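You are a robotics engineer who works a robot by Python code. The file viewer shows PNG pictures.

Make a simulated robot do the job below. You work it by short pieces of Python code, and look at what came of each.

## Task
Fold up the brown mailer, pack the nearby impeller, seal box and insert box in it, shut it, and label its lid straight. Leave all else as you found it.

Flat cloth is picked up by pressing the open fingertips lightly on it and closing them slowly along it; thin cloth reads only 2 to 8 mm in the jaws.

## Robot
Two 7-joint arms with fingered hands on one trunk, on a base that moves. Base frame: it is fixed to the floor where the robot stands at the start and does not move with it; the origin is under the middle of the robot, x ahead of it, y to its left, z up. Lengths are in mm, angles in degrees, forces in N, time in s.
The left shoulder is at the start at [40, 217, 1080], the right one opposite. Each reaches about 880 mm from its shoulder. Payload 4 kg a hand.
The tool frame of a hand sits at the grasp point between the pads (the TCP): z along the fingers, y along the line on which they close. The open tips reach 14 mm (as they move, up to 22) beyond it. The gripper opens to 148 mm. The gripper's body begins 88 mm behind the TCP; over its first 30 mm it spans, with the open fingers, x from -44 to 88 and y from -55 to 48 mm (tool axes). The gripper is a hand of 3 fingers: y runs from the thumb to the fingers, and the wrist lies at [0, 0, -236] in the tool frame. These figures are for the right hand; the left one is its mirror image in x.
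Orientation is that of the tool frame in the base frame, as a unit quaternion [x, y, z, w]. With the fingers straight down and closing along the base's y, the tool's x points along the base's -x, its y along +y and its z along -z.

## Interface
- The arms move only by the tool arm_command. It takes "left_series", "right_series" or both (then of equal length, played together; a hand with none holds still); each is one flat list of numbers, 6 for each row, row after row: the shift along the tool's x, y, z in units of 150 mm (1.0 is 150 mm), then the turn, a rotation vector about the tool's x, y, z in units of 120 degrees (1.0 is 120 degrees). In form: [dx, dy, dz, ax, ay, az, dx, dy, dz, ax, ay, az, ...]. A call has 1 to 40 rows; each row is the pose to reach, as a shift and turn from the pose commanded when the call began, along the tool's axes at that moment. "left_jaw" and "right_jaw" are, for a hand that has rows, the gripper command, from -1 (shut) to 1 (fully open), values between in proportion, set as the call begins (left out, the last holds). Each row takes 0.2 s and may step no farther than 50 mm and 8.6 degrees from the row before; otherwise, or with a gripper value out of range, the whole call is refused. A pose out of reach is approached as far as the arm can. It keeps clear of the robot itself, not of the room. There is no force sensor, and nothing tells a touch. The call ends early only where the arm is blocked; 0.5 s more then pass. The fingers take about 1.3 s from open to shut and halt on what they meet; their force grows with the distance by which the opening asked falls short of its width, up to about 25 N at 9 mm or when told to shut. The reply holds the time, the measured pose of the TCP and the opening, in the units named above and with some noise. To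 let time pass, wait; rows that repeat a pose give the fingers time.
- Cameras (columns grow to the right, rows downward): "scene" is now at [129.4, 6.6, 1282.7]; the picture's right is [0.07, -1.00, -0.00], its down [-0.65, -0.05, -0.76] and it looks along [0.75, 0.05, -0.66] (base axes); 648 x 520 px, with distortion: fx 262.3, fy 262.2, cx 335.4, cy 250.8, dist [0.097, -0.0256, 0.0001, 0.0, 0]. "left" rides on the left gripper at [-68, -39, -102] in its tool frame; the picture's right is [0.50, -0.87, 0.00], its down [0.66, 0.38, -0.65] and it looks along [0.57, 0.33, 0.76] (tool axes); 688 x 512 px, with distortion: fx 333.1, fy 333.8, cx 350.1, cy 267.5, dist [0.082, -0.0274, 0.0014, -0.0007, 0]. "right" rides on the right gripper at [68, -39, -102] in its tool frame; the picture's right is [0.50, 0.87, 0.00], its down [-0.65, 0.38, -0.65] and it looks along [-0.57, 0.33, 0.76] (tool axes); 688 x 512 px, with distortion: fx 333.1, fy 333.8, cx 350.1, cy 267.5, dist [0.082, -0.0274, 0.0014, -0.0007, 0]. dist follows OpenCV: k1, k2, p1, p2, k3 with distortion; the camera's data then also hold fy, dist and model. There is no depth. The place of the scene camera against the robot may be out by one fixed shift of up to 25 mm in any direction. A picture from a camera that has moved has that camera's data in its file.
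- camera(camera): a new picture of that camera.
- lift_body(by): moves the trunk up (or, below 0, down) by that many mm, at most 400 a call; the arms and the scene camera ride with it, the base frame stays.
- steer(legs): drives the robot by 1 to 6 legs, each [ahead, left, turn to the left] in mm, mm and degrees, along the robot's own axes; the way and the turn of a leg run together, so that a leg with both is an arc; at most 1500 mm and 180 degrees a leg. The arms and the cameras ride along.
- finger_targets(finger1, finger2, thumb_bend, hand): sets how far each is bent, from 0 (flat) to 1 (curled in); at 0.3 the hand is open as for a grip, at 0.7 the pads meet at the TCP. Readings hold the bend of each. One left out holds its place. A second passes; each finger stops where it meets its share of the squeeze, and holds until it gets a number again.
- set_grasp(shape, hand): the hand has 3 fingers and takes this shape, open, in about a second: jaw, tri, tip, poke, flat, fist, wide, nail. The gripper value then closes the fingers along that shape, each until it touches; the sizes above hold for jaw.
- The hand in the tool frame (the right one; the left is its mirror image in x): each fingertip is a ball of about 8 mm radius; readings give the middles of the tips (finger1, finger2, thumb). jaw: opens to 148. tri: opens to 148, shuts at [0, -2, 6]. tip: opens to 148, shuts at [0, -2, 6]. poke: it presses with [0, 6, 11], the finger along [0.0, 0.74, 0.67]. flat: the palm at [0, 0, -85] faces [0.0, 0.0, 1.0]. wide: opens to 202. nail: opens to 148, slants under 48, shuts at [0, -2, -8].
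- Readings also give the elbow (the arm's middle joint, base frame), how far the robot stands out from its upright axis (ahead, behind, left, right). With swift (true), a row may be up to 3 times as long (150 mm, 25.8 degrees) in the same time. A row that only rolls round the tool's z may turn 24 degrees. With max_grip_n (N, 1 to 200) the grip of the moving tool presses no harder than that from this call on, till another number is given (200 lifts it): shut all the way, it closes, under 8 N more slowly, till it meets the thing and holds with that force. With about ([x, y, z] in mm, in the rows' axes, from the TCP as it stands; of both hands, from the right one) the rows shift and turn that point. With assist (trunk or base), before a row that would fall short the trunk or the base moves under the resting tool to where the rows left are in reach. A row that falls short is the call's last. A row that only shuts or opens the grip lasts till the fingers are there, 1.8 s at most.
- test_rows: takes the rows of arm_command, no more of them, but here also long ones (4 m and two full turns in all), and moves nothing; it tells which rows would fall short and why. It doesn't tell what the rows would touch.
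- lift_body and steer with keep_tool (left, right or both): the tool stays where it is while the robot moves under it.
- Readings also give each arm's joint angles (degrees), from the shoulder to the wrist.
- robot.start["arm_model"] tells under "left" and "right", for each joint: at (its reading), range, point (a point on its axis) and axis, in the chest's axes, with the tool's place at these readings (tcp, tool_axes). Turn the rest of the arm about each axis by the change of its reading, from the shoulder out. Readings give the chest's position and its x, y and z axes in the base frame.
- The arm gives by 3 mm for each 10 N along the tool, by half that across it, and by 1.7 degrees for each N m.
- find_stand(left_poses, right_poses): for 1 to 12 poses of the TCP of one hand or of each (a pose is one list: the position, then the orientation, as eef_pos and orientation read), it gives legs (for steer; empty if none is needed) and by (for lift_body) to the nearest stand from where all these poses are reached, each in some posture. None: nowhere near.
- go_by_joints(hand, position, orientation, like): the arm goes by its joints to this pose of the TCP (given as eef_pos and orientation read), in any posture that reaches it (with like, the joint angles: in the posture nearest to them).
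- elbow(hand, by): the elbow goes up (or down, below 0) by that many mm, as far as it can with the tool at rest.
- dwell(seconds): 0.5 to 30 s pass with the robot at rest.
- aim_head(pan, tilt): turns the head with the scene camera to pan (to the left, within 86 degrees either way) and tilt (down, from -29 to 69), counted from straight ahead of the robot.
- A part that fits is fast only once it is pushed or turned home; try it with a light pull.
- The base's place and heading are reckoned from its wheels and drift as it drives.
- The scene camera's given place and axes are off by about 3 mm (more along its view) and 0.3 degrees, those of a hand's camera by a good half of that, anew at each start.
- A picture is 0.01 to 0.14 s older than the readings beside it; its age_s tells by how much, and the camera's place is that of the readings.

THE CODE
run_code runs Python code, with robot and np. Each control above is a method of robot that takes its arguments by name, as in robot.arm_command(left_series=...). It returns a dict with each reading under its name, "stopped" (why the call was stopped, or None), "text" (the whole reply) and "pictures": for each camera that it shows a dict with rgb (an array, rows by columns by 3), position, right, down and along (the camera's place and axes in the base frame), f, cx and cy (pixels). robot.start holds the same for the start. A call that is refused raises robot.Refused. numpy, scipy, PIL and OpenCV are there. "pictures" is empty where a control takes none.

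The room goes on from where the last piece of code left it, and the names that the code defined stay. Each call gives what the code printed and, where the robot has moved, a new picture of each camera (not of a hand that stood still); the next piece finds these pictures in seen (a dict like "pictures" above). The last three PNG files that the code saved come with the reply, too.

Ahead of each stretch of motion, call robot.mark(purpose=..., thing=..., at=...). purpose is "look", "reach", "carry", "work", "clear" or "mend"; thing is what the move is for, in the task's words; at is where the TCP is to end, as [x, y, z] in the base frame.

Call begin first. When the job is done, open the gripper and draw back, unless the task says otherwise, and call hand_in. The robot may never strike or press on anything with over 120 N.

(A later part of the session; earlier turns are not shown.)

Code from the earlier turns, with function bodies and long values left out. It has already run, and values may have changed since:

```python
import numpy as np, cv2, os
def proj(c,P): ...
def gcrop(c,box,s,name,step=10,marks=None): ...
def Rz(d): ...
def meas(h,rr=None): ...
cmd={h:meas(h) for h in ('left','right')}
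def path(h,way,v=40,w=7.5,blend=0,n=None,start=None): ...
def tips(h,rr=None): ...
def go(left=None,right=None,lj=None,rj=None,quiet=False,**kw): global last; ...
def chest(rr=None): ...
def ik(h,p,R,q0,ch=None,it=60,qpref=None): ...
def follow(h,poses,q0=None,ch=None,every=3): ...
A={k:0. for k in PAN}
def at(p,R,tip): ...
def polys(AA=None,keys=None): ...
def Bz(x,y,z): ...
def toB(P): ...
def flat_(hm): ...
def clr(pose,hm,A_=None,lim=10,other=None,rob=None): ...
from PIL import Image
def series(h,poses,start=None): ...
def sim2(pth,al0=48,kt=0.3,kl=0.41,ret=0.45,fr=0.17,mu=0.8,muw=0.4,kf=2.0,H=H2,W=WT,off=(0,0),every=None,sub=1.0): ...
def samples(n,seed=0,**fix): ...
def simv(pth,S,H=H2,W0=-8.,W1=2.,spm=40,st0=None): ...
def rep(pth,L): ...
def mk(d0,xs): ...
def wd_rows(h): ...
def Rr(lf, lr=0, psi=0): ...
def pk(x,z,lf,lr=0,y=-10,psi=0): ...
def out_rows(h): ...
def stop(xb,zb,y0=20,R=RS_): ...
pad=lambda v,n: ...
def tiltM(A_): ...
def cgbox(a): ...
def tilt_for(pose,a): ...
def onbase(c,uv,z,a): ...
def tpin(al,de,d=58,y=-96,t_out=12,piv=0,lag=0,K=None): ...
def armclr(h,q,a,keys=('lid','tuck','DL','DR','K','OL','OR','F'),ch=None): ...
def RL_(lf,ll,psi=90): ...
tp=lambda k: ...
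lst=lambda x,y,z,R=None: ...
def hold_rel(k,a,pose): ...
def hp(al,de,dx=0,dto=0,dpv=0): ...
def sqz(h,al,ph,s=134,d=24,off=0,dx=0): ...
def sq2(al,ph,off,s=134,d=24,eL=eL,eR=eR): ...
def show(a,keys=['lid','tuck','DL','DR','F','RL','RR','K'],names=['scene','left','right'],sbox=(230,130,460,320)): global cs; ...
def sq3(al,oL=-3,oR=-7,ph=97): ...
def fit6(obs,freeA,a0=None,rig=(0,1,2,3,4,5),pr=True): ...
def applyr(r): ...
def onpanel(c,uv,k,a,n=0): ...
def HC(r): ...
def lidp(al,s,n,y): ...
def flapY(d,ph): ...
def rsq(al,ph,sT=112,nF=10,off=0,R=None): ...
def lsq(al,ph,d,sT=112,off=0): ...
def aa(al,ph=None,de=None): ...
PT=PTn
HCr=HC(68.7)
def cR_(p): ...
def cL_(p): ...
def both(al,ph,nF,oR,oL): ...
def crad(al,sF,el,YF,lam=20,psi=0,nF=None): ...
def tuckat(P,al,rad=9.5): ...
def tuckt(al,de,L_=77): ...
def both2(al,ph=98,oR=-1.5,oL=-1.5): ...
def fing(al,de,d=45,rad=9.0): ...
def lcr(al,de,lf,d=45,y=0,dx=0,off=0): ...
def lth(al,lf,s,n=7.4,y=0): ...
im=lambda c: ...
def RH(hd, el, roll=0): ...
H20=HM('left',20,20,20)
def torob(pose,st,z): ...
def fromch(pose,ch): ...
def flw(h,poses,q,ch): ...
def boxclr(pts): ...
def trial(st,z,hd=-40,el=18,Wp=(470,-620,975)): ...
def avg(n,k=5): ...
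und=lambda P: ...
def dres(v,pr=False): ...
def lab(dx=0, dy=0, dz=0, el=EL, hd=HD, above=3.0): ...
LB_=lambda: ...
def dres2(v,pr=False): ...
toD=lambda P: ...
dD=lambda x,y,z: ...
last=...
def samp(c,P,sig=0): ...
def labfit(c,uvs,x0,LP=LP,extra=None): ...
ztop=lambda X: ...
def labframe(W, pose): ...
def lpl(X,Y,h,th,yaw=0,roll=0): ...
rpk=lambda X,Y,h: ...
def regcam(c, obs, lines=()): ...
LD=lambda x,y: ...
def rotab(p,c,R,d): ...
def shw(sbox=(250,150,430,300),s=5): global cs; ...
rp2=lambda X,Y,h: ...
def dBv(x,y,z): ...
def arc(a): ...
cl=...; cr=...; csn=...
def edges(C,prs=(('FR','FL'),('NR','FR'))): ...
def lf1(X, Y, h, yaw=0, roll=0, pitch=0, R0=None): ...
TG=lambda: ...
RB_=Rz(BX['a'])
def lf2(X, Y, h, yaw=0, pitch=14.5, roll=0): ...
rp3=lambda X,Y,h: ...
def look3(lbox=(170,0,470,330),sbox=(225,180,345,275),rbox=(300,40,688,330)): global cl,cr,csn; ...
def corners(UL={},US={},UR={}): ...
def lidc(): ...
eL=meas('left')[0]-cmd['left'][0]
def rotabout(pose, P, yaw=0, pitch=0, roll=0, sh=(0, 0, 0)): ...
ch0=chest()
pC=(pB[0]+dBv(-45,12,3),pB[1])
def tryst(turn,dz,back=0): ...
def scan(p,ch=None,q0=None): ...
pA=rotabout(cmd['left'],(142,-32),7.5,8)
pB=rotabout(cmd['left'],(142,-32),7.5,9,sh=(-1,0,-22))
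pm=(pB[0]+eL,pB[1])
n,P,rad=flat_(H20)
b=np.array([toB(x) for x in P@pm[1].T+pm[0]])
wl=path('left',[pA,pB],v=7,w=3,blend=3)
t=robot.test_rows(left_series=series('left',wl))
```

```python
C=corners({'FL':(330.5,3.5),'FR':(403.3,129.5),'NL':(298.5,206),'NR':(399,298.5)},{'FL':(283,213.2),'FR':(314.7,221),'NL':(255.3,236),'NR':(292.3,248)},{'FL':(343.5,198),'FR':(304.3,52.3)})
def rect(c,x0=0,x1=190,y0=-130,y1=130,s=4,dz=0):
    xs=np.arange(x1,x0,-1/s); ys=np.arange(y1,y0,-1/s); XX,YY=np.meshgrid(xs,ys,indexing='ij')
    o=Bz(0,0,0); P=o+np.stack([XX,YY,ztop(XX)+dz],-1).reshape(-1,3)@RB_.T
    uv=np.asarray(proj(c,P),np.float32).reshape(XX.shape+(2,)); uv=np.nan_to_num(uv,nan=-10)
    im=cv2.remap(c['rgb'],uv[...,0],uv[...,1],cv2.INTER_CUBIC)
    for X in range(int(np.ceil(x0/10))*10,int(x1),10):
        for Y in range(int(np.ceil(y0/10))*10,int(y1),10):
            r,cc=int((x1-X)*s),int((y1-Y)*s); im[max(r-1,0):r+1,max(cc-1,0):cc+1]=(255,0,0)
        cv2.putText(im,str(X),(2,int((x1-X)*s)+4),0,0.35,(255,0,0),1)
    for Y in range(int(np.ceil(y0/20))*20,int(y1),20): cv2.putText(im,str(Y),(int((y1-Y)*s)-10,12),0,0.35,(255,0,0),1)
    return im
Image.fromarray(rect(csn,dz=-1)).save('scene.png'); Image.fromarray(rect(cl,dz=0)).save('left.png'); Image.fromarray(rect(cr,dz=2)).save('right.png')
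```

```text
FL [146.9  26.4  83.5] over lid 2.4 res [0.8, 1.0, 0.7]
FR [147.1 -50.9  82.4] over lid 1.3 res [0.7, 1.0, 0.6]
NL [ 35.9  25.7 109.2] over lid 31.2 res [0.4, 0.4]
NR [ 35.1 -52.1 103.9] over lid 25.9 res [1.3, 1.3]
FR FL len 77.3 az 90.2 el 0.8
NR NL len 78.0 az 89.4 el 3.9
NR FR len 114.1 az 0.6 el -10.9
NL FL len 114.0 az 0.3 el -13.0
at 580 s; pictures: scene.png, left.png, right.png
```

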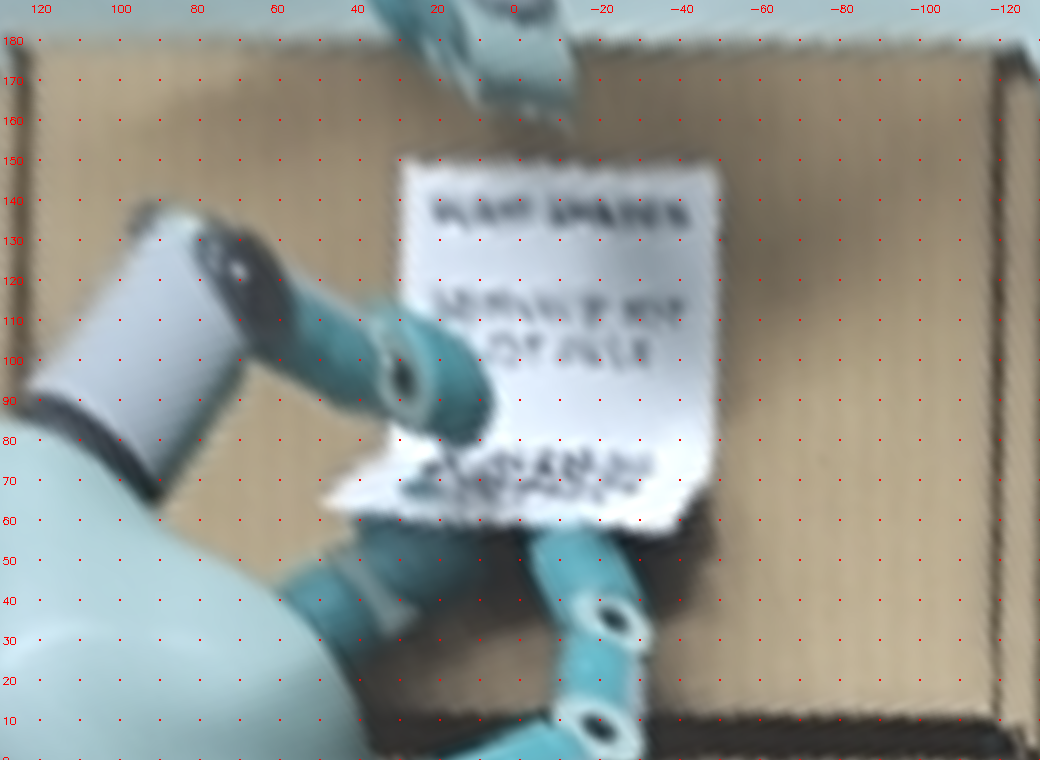

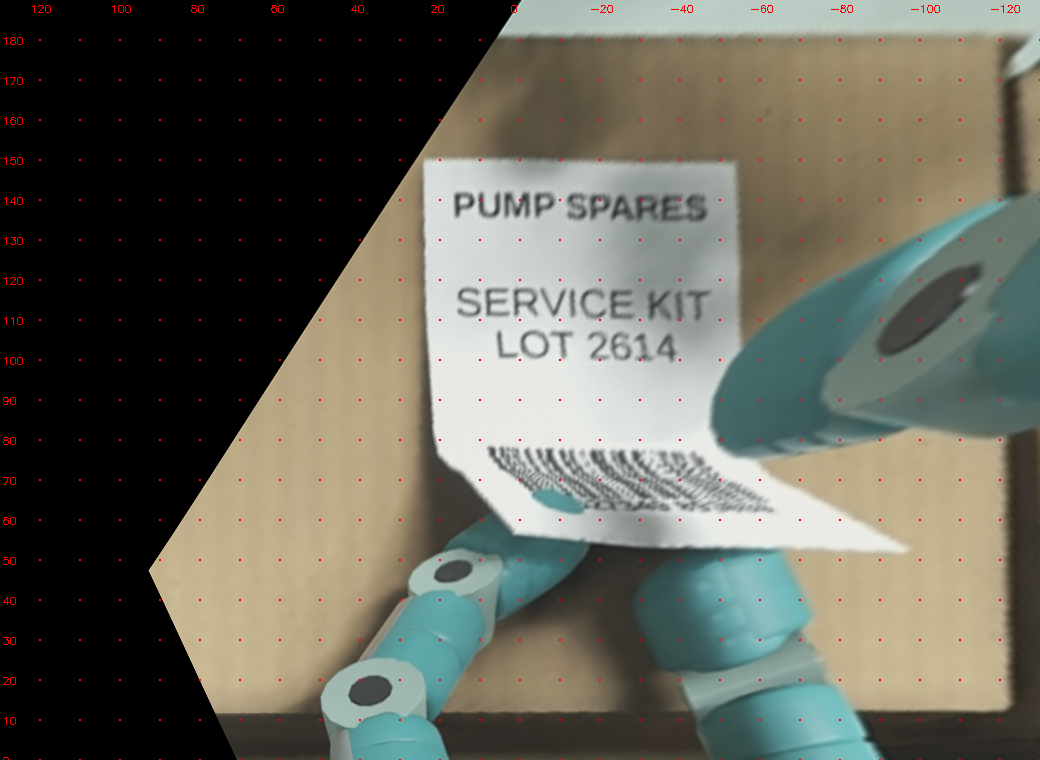

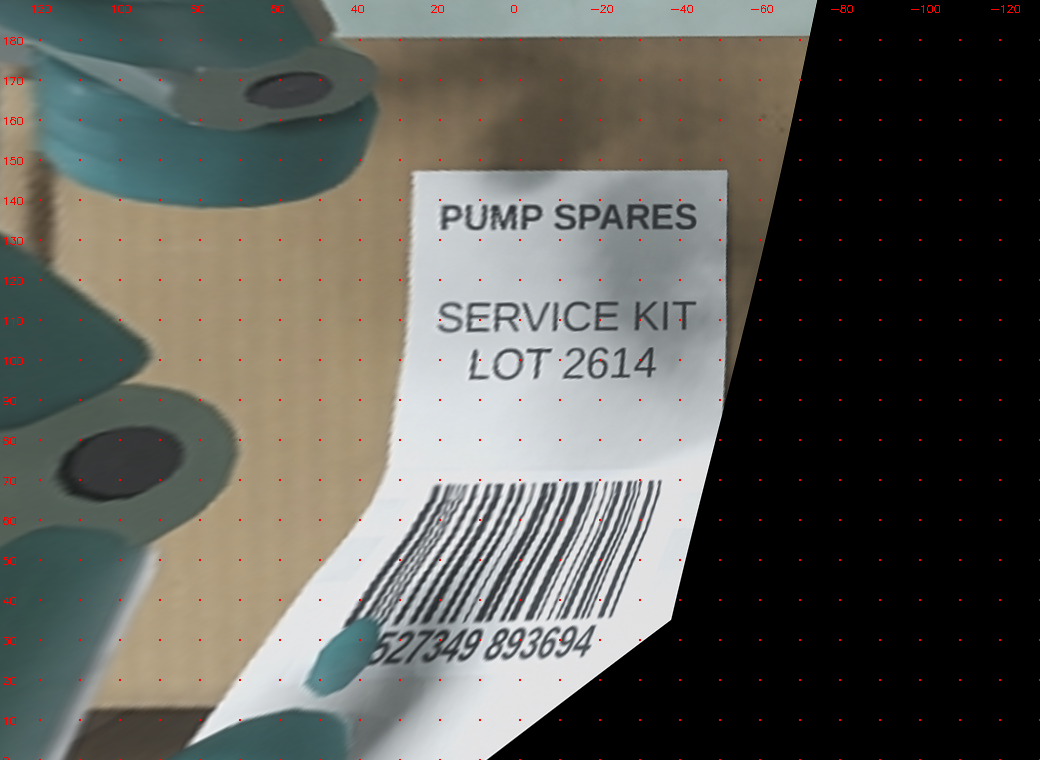

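```python
YC=-12.3; XF=147
eR=meas('right')[0]-cmd['right'][0]; print(eR)
eR=np.array([-1.5,-3.2,-0.3])
w=path('right',[cR_(rp3(136,YC,6))],v=12)+path('right',[cR_(rp3(136,YC,-5))],v=5.5,start=cR_(rp3(136,YC,6)))
robot.mark(purpose='work',thing='label',at=[float(v) for v in w[-1][0]])
go(right=w)
def look4():
    global cl,csn,cr
    cl=avg('left',3); csn=avg('scene',4); cr=avg('right',3)
    Image.fromarray(np.hstack([rect(csn,0,190,-80,50,4,dz=-1),rect(cl,0,190,-80,50,4,dz=1.5),rect(cr,0,190,-80,50,4,dz=2)])).save('rect.png')
    print('L tips',np.round([toB(t) for t in tips('left')],1).tolist(),'R tips',np.round([toB(t) for t in tips('right')],1).tolist())
look4()
```

```text
[-1.3 -2.8 -1.3]
right pos [601.4 311.2 894.6] err [-0.6 -3.8  2.3] rot err 0.3 w 24.9 q [ 103.6   11.4 -107.5   75.8  -78.    59.2   98.2] elb [ 376.    -8.6 1143. ]
    tips [[577.2, 297.1, 920.1], [640.6, 364.4, 924.0], [599.7, 316.5, 894.4]] bend [0.78, 0.36, 0.94]
clock 581.6 stopped None chest [16.3, 296.2, 1065.8]
L tips [[43.8, 8.1, 90.4], [35.0, -23.4, 92.2], [51.4, -10.3, 116.5]] R tips [[121.7, -39.1, 117.1], [149.8, 49.0, 121.0], [133.6, -11.9, 91.4]]
at 582 s; pictures: scene, right, rect.png
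```

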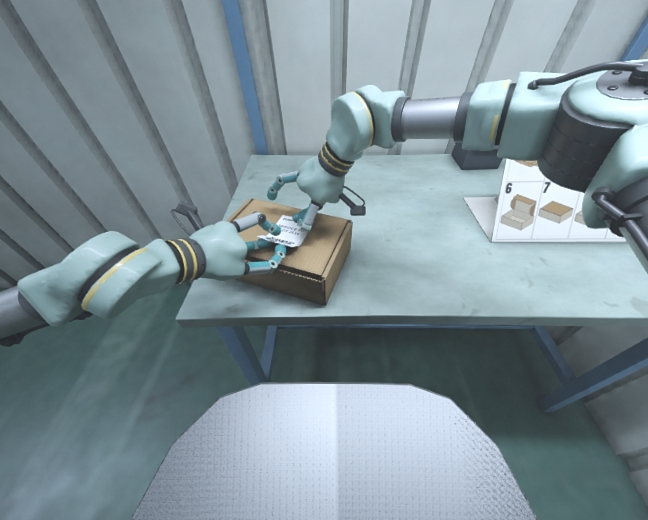

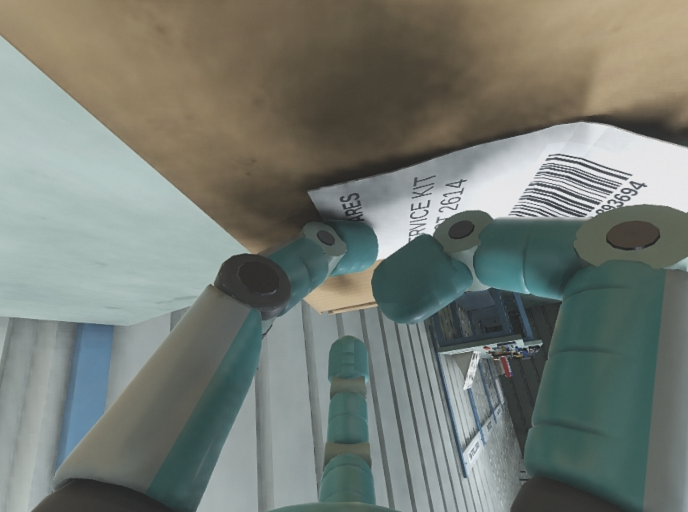

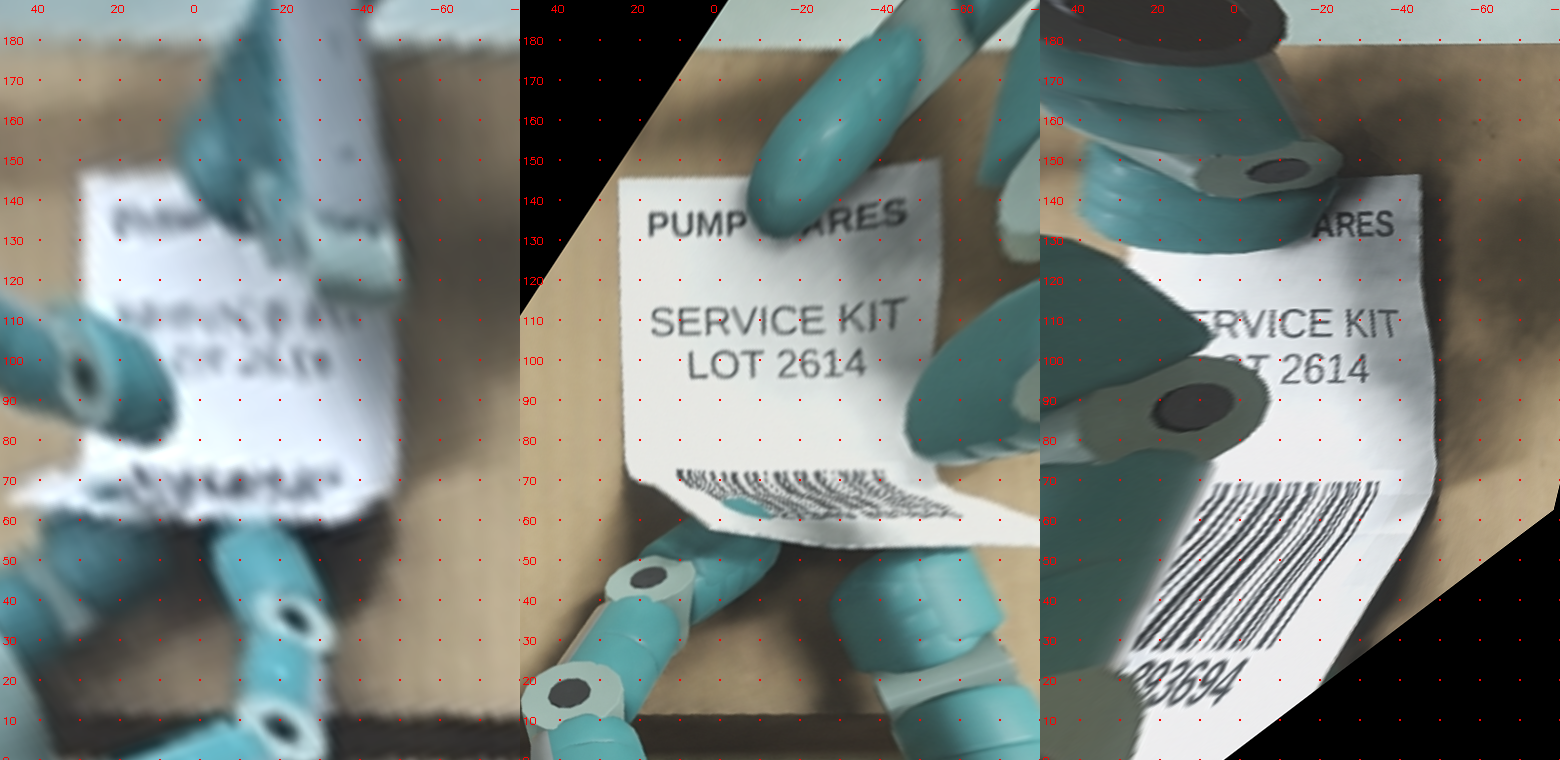

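```python
def dab(X,Y,start,h=-5,up=8,hold=1,R=None):
    f=(lambda X,Y,h:cR_(at(Bz(X,Y,ztop(X)+8+h),R,PT))) if R is not None else (lambda X,Y,h:cR_(rp3(X,Y,h)))
    s=start; b=toB(s[0]+eR+s[1]@PT); u=(s[0]+[0,0,max(0,ztop(b[0])+8+up-b[2])],s[1])
    o=[u]+path('right',[f(X,Y,up)],v=35,w=6,start=u)+[f(X,Y,(up+h)/2-1),f(X,Y,h)]+[f(X,Y,h)]*hold
    return o
w=dab(141,-42,cmd['right']); w+=dab(141,17,w[-1])
for p in w[::3]: print(clr((p[0]+eR,p[1]),HCr,A,lim=-30,other=(meas('left'),H20)))
robot.mark(purpose='work',thing='label',at=[float(v) for v in w[-1][0]])
go(right=w); look4()
```

```text
f14-other 21
right pos [621.2 337.4 895.1] err [ 2.1 -1.9  2.7] rot err 0.3 w 24.8 q [ 102.2    6.  -106.5   67.   -77.1   61.8   94.3] elb [ 381.9   26.3 1133.8]
    tips [[597.0, 323.3, 920.6], [660.4, 390.6, 924.5], [619.5, 342.7, 894.9]] bend [0.78, 0.36, 0.94]
clock 584.1 stopped None chest [16.1, 296.5, 1065.8]
L tips [[43.2, 8.1, 91.3], [34.5, -23.4, 92.7], [50.8, -10.4, 117.0]] R tips [[128.2, -6.9, 117.6], [156.4, 81.2, 121.5], [140.2, 20.3, 91.9]]
at 584 s; pictures: scene, right, rect.png
```

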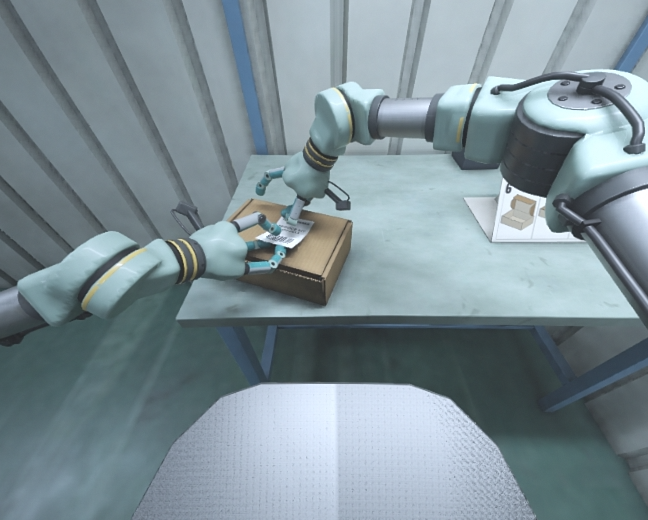

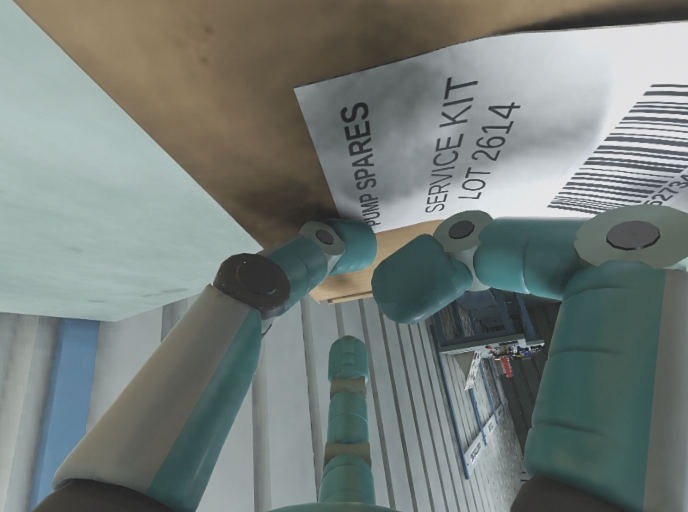

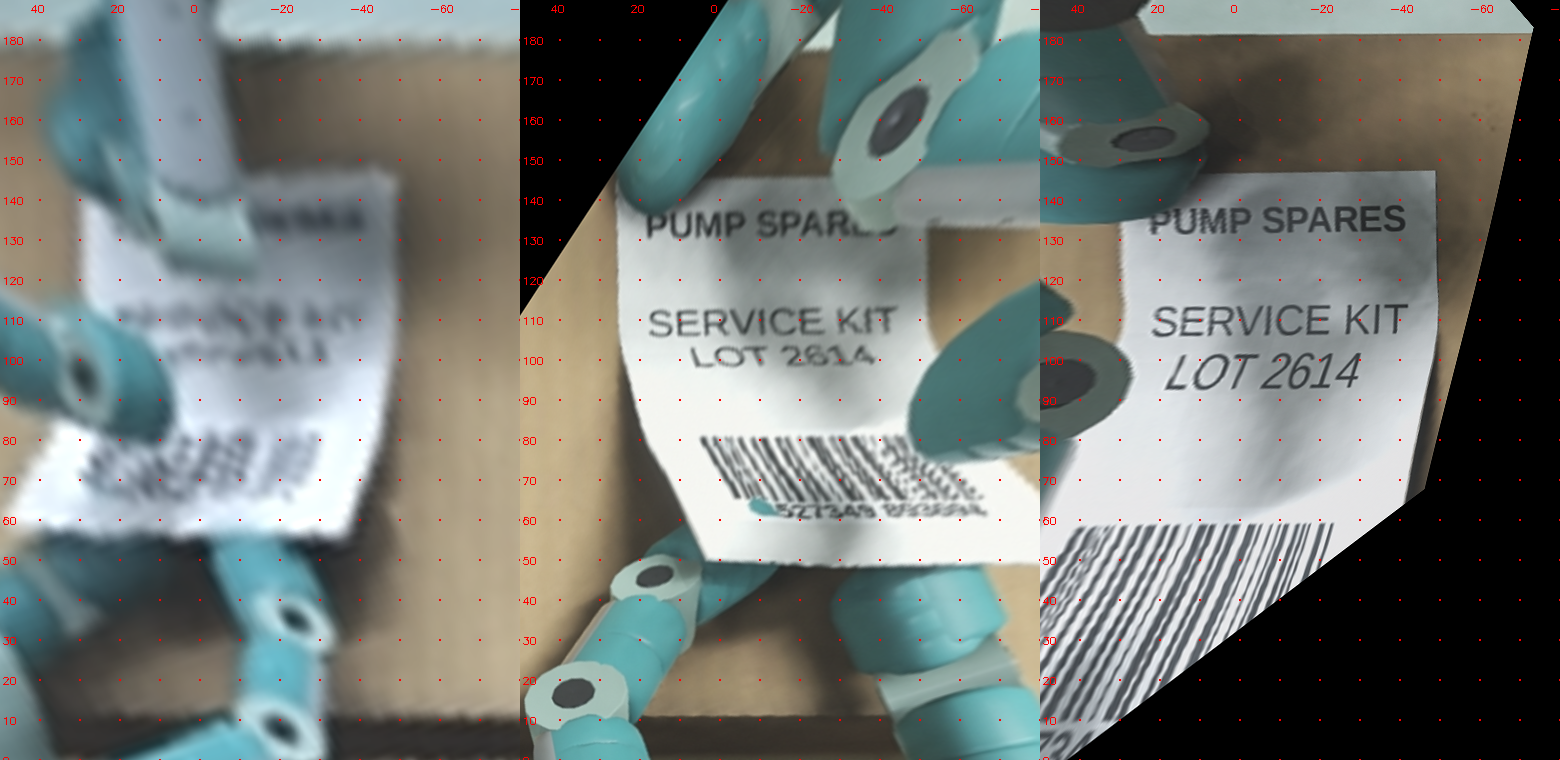

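```python
eR=np.array([-0.3,-3.0,-0.3])
way=[(141,-44),(126,-44),(126,10),(112,0),(112,-44)]
w=path('right',[cR_(rp3(X,Y,-5)) for X,Y in way],v=11,blend=3)
for X,Y in way: print(X,Y,clr(rp3(X,Y,-3),HCr,A,lim=-30,other=(meas('left'),H20)))
print(len(w))
```

```text
141 -44 
126 -44 
126 10 f15-other 15
112 0 f17-other 15
112 -44 
18
at 584 s; pictures: none, as the robot has not moved
```

```python
robot.mark(purpose='work',thing='label',at=[float(v) for v in w[-1][0]])
go(right=w); look4()
```

```text
right pos [565.1 294.3 894.8] err [-0.4 -2.3  3.2] rot err 0.3 w 24.8 q [ 106.1   16.9 -109.6   88.4  -80.4   54.   106.8] elb [ 361.6  -39.9 1157.4]
    tips [[540.9, 280.1, 920.2], [604.1, 347.6, 924.3], [563.4, 299.7, 892.5]] bend [0.78, 0.36, 0.94]
clock 588.2 stopped None chest [15.9, 296.9, 1068.3]
L tips [[43.3, 8.3, 91.2], [34.6, -23.2, 92.6], [50.9, -10.1, 116.9]] R tips [[96.3, -70.0, 117.2], [124.2, 18.1, 121.3], [108.1, -42.7, 89.5]]
at 588 s; pictures: scene, right, rect.png
```

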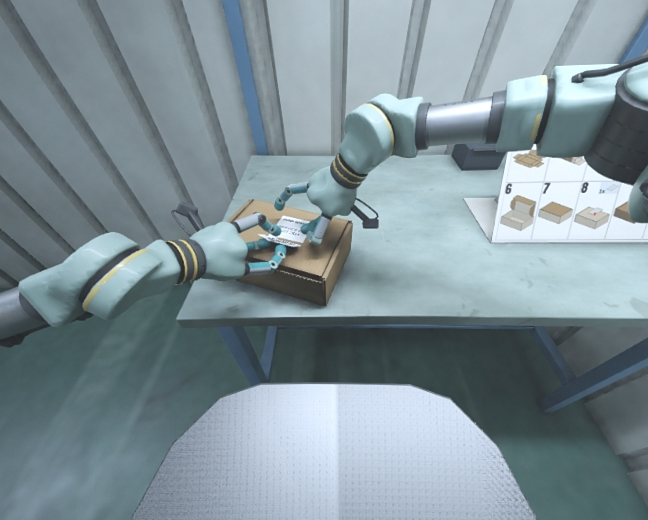

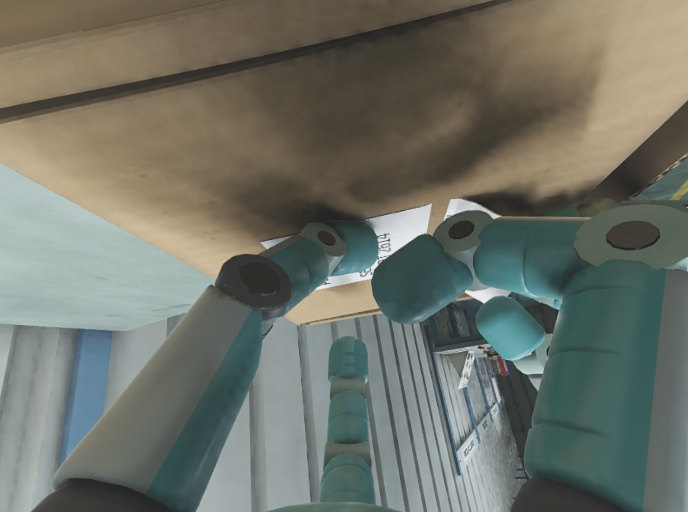

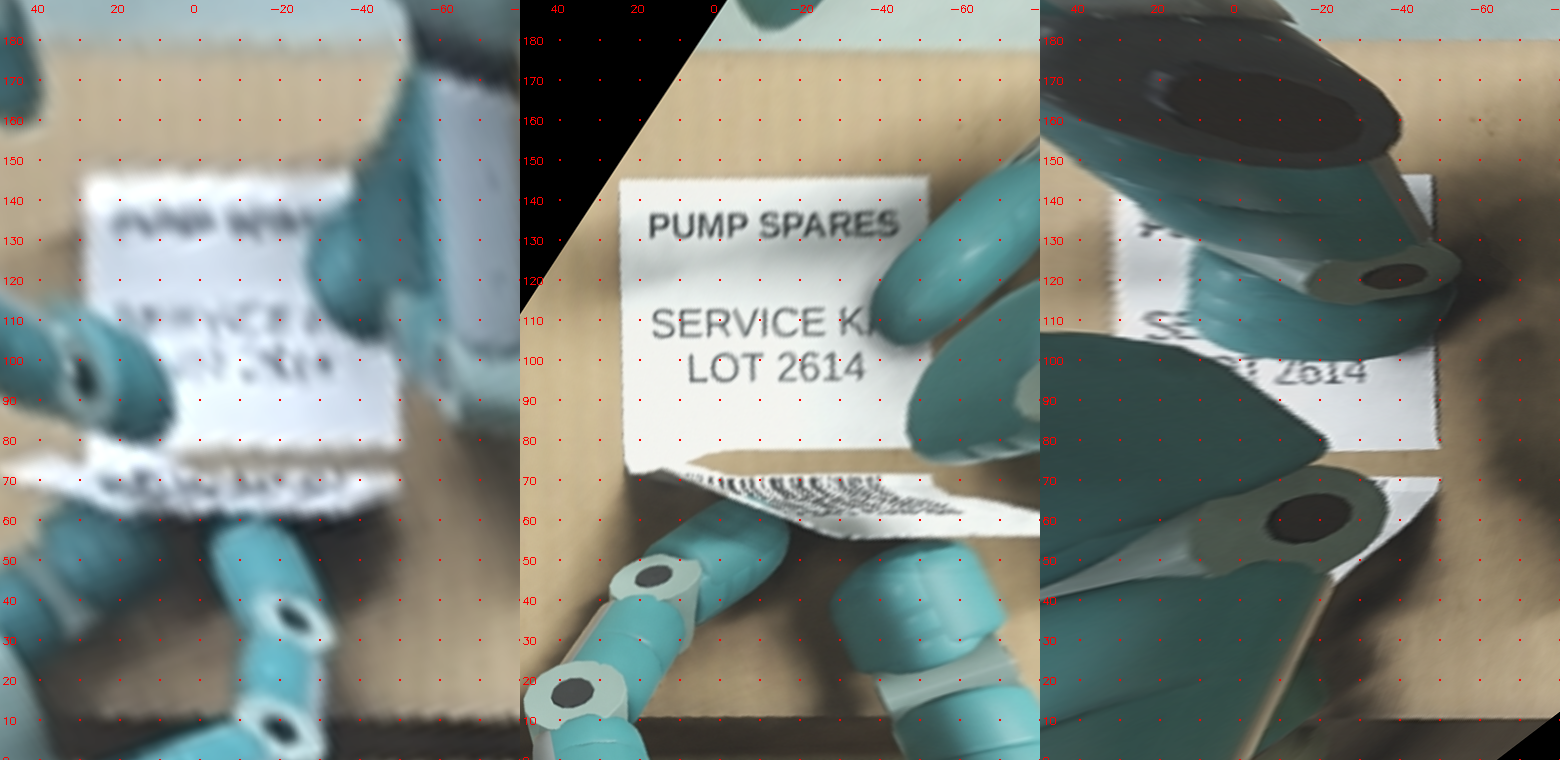

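```python
eL=meas('left')[0]-cmd['left'][0]
pc=cmd['left']; fb=toB(tips('left')[0])
Wa=rotabout(pc,fb[:2],-4,0,sh=(-14,3,2)); Wb=rotabout(pc,fb[:2],-14,0,sh=(-45,22,6)); Wc=rotabout(pc,fb[:2],-28,0,sh=(-75,90,60))
wl1=path('left',[Wa],v=6,w=2); wl2=path('left',[Wb,Wc],v=18,w=5,blend=12,start=Wa)
print(robot.test_rows(left_series=series('left',wl1+wl2))['text'][:400]); follow('left',wl1+wl2,every=2)
for p in wl1+wl2:
    pm=(p[0]+eL,p[1]); n,P,rad=flat_(H20); b=np.array([toB(x) for x in P@pm[1].T+pm[0]])
    print(np.round(b[n=='f1'][-1]),np.round(b[n=='f2'][-1]),'minz %.1f'%(b[:,2]-rad).min(),clr(pm,H20,A,lim=5))
```

```text
every row is in reach
left fingertips at the last pose, as now bent (base frame): [[497.0, 487.0, 956.0], [467.0, 475.0, 957.0], [488.0, 470.0, 982.0]]
0 [509.3 368.3 907.3] q [  52.   57.  -56.  140. -161.   66.   30.] e 0 0 elb [292. 777. 945.] wr [ 359.  515. 1015.]
2 [501.2 374.7 908.6] q [  51.   60.  -55.  140. -156.   61.   28.] e 0 0 elb [281. 789. 953.] wr [ 358.  528. 1016.]
4 [483.5 402.6 912.4] q [  52.   69.  -56.  137. -133.   44.   16.] e 0 0 elb [242. 825. 987.] wr [ 364.  575. 1020.]
6 [480.  430.8 928.7] q [  56.   76.  -58.  133. -106.   36.   -6.] e 0 0 elb [ 218.  843. 1018.] wr [ 379.  615. 1036.]
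8 [480.3 458.1 947.7] q [ 58.  79. -57. 127. -82.  40. -32.] e 0 0 elb [ 202.  851. 1034.] wr [ 395.  650. 1055.]
10 [480.5 485.4 966.6] q [ 59.  81. -54. 120. -68.  50. -51.] e 0 0 elb [ 193.  855. 1042.] wr [ 412.  684. 1074.]
[38. 10. 91.] [ 28. -23.  93.] minz 82.6 f111-lid -1, f212-lid 1
[34. 11. 92.] [ 23. -22.  93.] minz 83.2 f111-lid -0, f212-lid 2
[29. 12. 92.] [ 17. -20.  94.] minz 83.9 f111-lid 1, f212-lid 3
[16. 20. 94.] [  2. -11.  96.] minz 85.6 f111-lid 3, f211-F 5
[ 3. 28. 96.] [-13.  -2.  98.] minz 87.7 
[ -5.  39. 103.] [-24.  10. 105.] minz 94.5 
[-11.  51. 112.] [-30.  23. 114.] minz 104.0 
[-16.  63. 122.] [-36.  36. 124.] minz 113.5 
[-21.  75. 131.] [-43.  48. 133.] minz 123.0 
[-26.  87. 141.] [-49.  61. 142.] minz 132.4 
[-32.  99. 150.] [-56.  74. 152.] minz 141.9
at 588 s; pictures: scene
```

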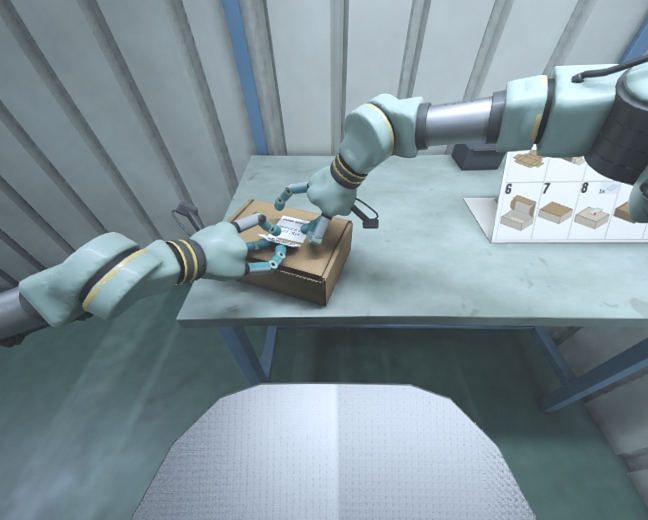

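```python
Wa=rotabout(pc,fb[:2],-4,0,sh=(-14,3,3)); wl1=path('left',[Wa],v=6,w=2)
robot.mark(purpose='clear',thing='label',at=[float(v) for v in wl1[-1][0]])
go(left=wl1); look4()
```

```text
left pos [502.2 372.3 908.2] err [ 1.  -2.4 -1.4] rot err 0.3 w 21.4 q [  51.5   59.3  -54.6  141.  -156.5   62.2   28.6] elb [284.2 786.2 949.8]
    tips [[514.5, 382.7, 896.6], [491.3, 359.6, 898.1], [512.0, 362.9, 922.4]] bend [0.64, 0.64, 0.64]
clock 589.2 stopped None chest [15.9, 297.3, 1068.3]
L tips [[28.2, 11.1, 93.6], [17.2, -19.7, 95.1], [34.5, -7.8, 119.4]] R tips [[96.2, -70.0, 117.5], [124.0, 18.2, 121.5], [107.9, -42.6, 89.7]]
at 589 s; pictures: scene, left, rect.png
```

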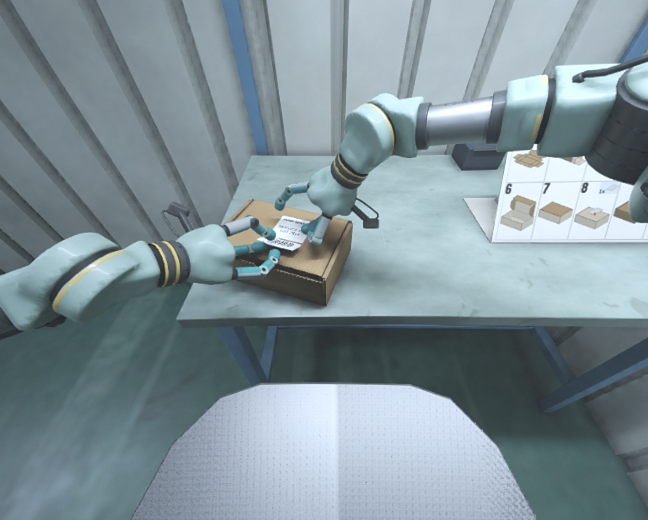

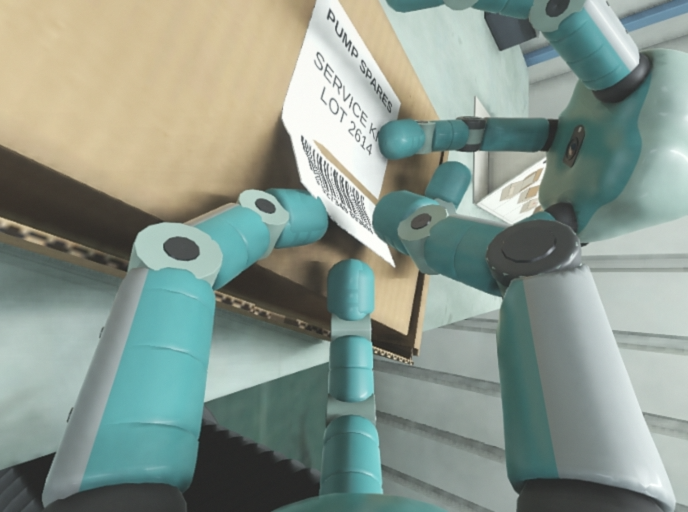

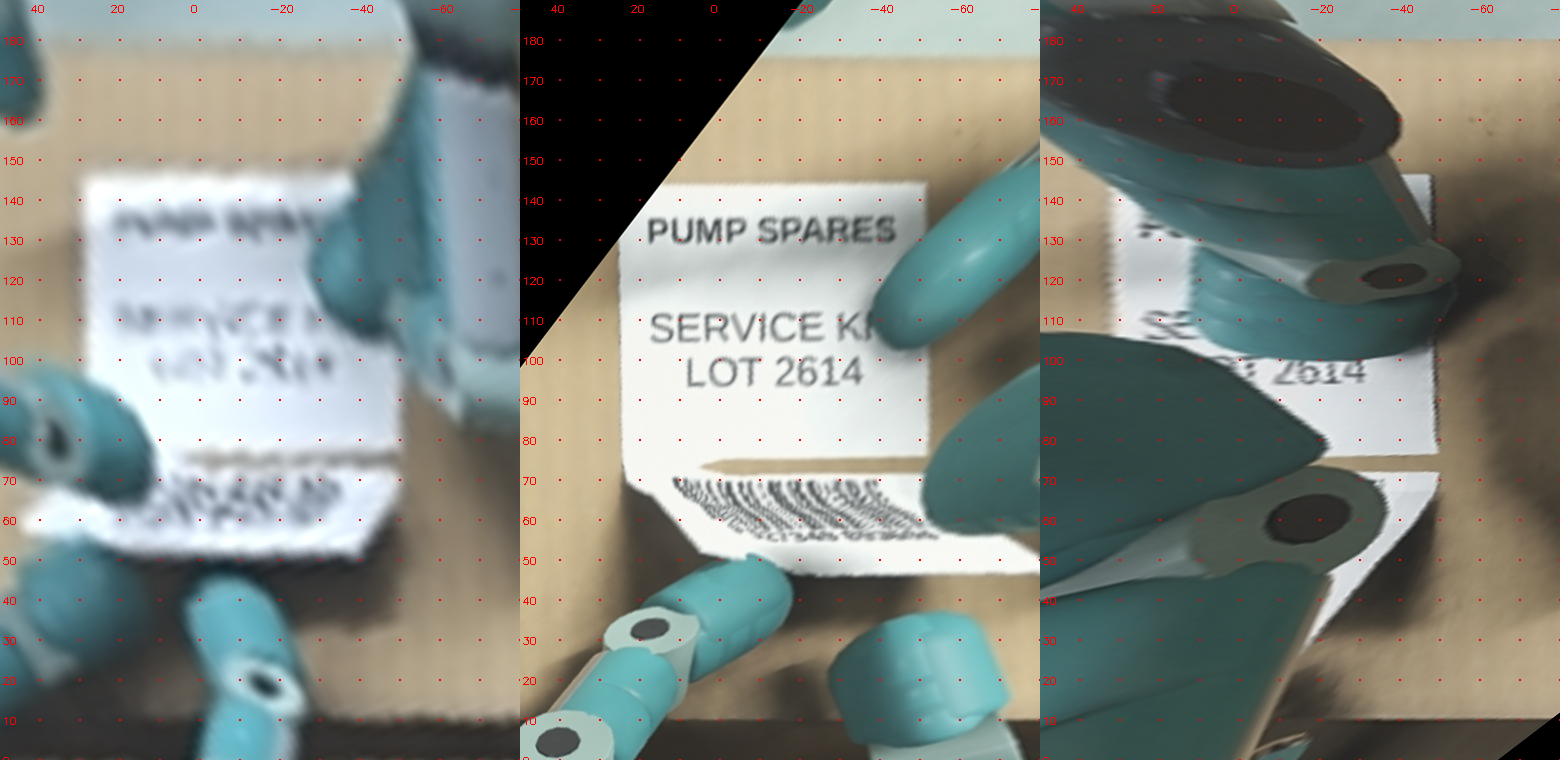

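```python
Wb=rotabout(pc,fb[:2],-14,0,sh=(-47,22,10)); Wc=rotabout(pc,fb[:2],-30,0,sh=(-85,110,95))
wl=path('left',[Wb,Wc],v=20,w=5,blend=12)
print(robot.test_rows(left_series=series('left',wl))['text'][:200]); follow('left',wl,every=3)
eR=np.array([-0.5,-2.6,0])
wr=path('right',[cR_(rp3(X,Y,-5)) for X,Y in((96,-44),(96,18))],v=9,blend=3)
print(len(wl),len(wr))
for a,b in zip(wl,wr): print(clr((b[0]+eR,b[1]),HCr,A,lim=-30,other=((a[0]+eL,a[1]),H20)),end='|')
robot.mark(purpose='clear',thing='label',at=[float(v) for v in wl[-1][0]])
go(left=wl,right=wr); look4()
```

```text
every row is in reach
left fingertips at the last pose, as now bent (base frame): [[497.0, 509.0, 991.0], [466.0, 499.0, 992.0], [487.0, 492.0, 1017.0]]
0 [490.6 390.2 912.8] q [  51.   65.  -54.  139. -144.   52.   23.] e 0 0 elb [259. 811. 971.] wr [ 360.  555. 1020.]
3 [478.6 435.8 939.9] q [  57.   77.  -57.  133. -103.   38.   -9.] e 0 0 elb [ 214.  845. 1023.] wr [ 378.  620. 1047.]
6 [479.4 479.3 976.9] q [ 60.  81. -53. 123. -73.  48. -42.] e 0 0 elb [ 193.  855. 1044.] wr [ 402.  674. 1084.]
8 [ 480.   508.3 1001.6] q [ 62.  82. -50. 116. -65.  60. -57.] e 0 0 elb [ 189.  857. 1051.] wr [ 419.  709. 1109.]
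9 9
|||||||||left pos [ 481.6  503.8 1002.2] err [ 1.6 -4.5  0.6] rot err 0.4 w 21.4 q [ 59.   82.1 -46.9 117.1 -65.6  59.4 -55.7] elb [ 190.6  854.4 1048.8]
    tips [[497.3, 507.8, 990.8], [466.3, 497.2, 992.0], [486.2, 491.0, 1016.4]] bend [0.64, 0.64, 0.64]
right pos [577.4 355.6 892.3] err [-0.6 -3.4  1.4] rot err 0.3 w 24.7 q [ 104.7    7.5 -108.3   79.4  -79.9   55.1  107.6] elb [ 376.2   16.5 1149.8]
    tips [[553.3, 341.3, 917.8], [616.4, 409.0, 921.7], [576.0, 361.0, 891.1]] bend [0.78, 0.36, 0.94]
clock 591.4 stopped None chest [14.7, 298.3, 1066.5]
L tips [[-41.3, 116.6, 187.8], [-64.7, 93.7, 189.0], [-44.0, 96.7, 213.4]] R tips [[81.0, -9.4, 114.8], [108.8, 78.8, 118.7], [93.0, 18.1, 88.1]]
at 591 s; pictures: scene, right, left, rect.png
```

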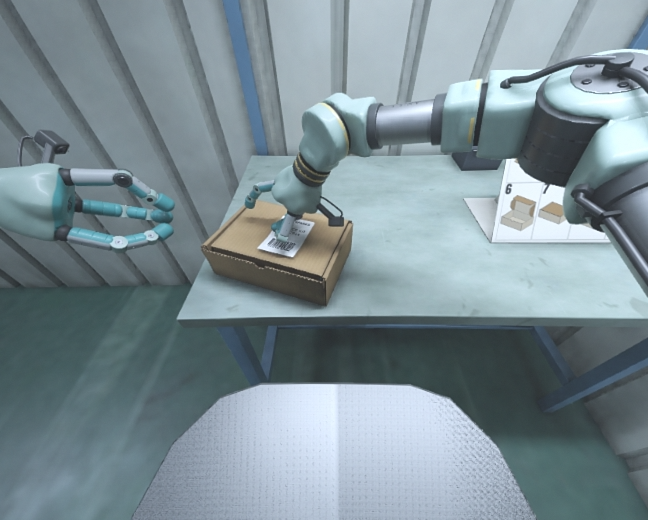

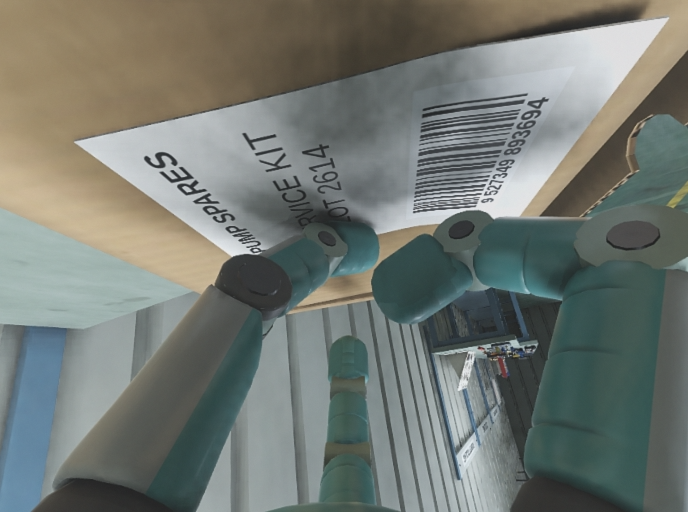

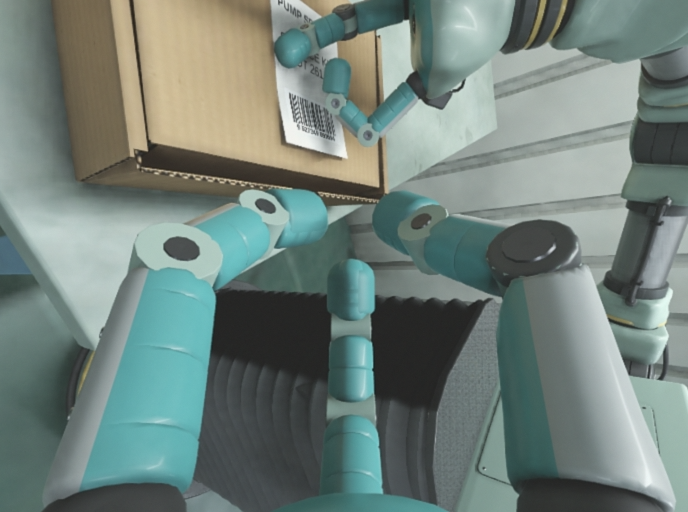

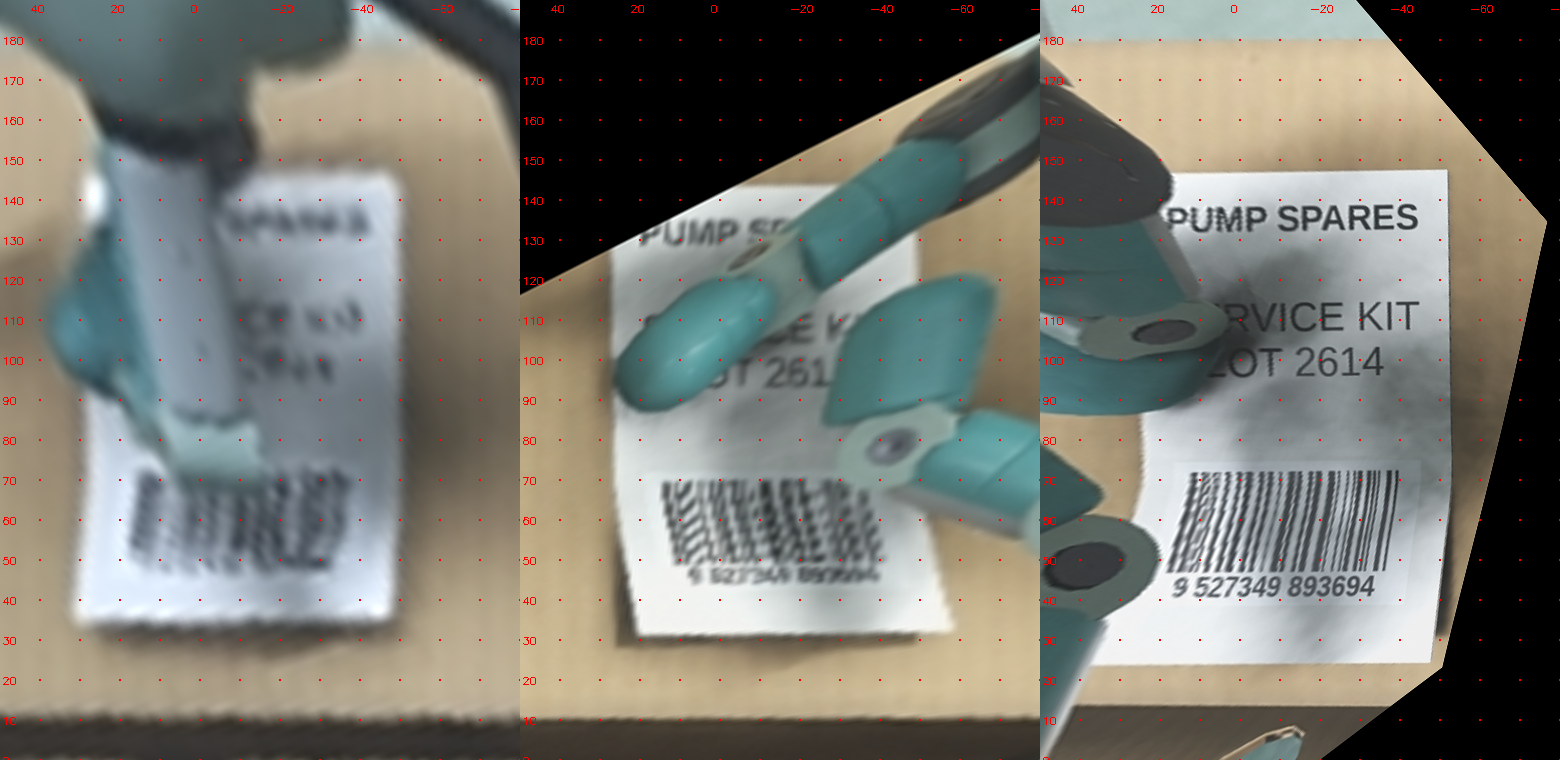

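```python
way=[(84,18),(84,-43),(69,-43),(69,18),(54,18),(54,-12)]
wr=path('right',[cR_(rp3(X,Y,-5)) for X,Y in way],v=12,blend=3)
robot.mark(purpose='work',thing='label',at=[float(v) for v in wr[-1][0]])
go(right=wr); look4()
gcrop(cl,(30,0,430,230),2.5,'left.png',step=0,marks=polys(A,['lid','F','RL','RR']))
```

```text
right pos [526.7 348.8 891.7] err [-0.4 -1.3  2. ] rot err 0.3 w 24.6 q [ 107.8   11.9 -110.    94.7  -85.8   49.4  122.1] elb [ 369.2  -10.7 1166.9]
    tips [[502.5, 334.5, 917.1], [565.6, 402.1, 921.2], [524.2, 354.8, 891.0]] bend [0.78, 0.36, 0.95]
clock 595.1 stopped None chest [15.0, 298.4, 1066.5]
L tips [[-42.1, 115.9, 187.6], [-65.5, 93.1, 188.9], [-44.9, 96.1, 213.3]] R tips [[38.2, -37.5, 114.1], [65.9, 50.7, 118.2], [48.9, -9.8, 88.0]]
at 595 s; pictures: scene, right, rect.png, left.png
```

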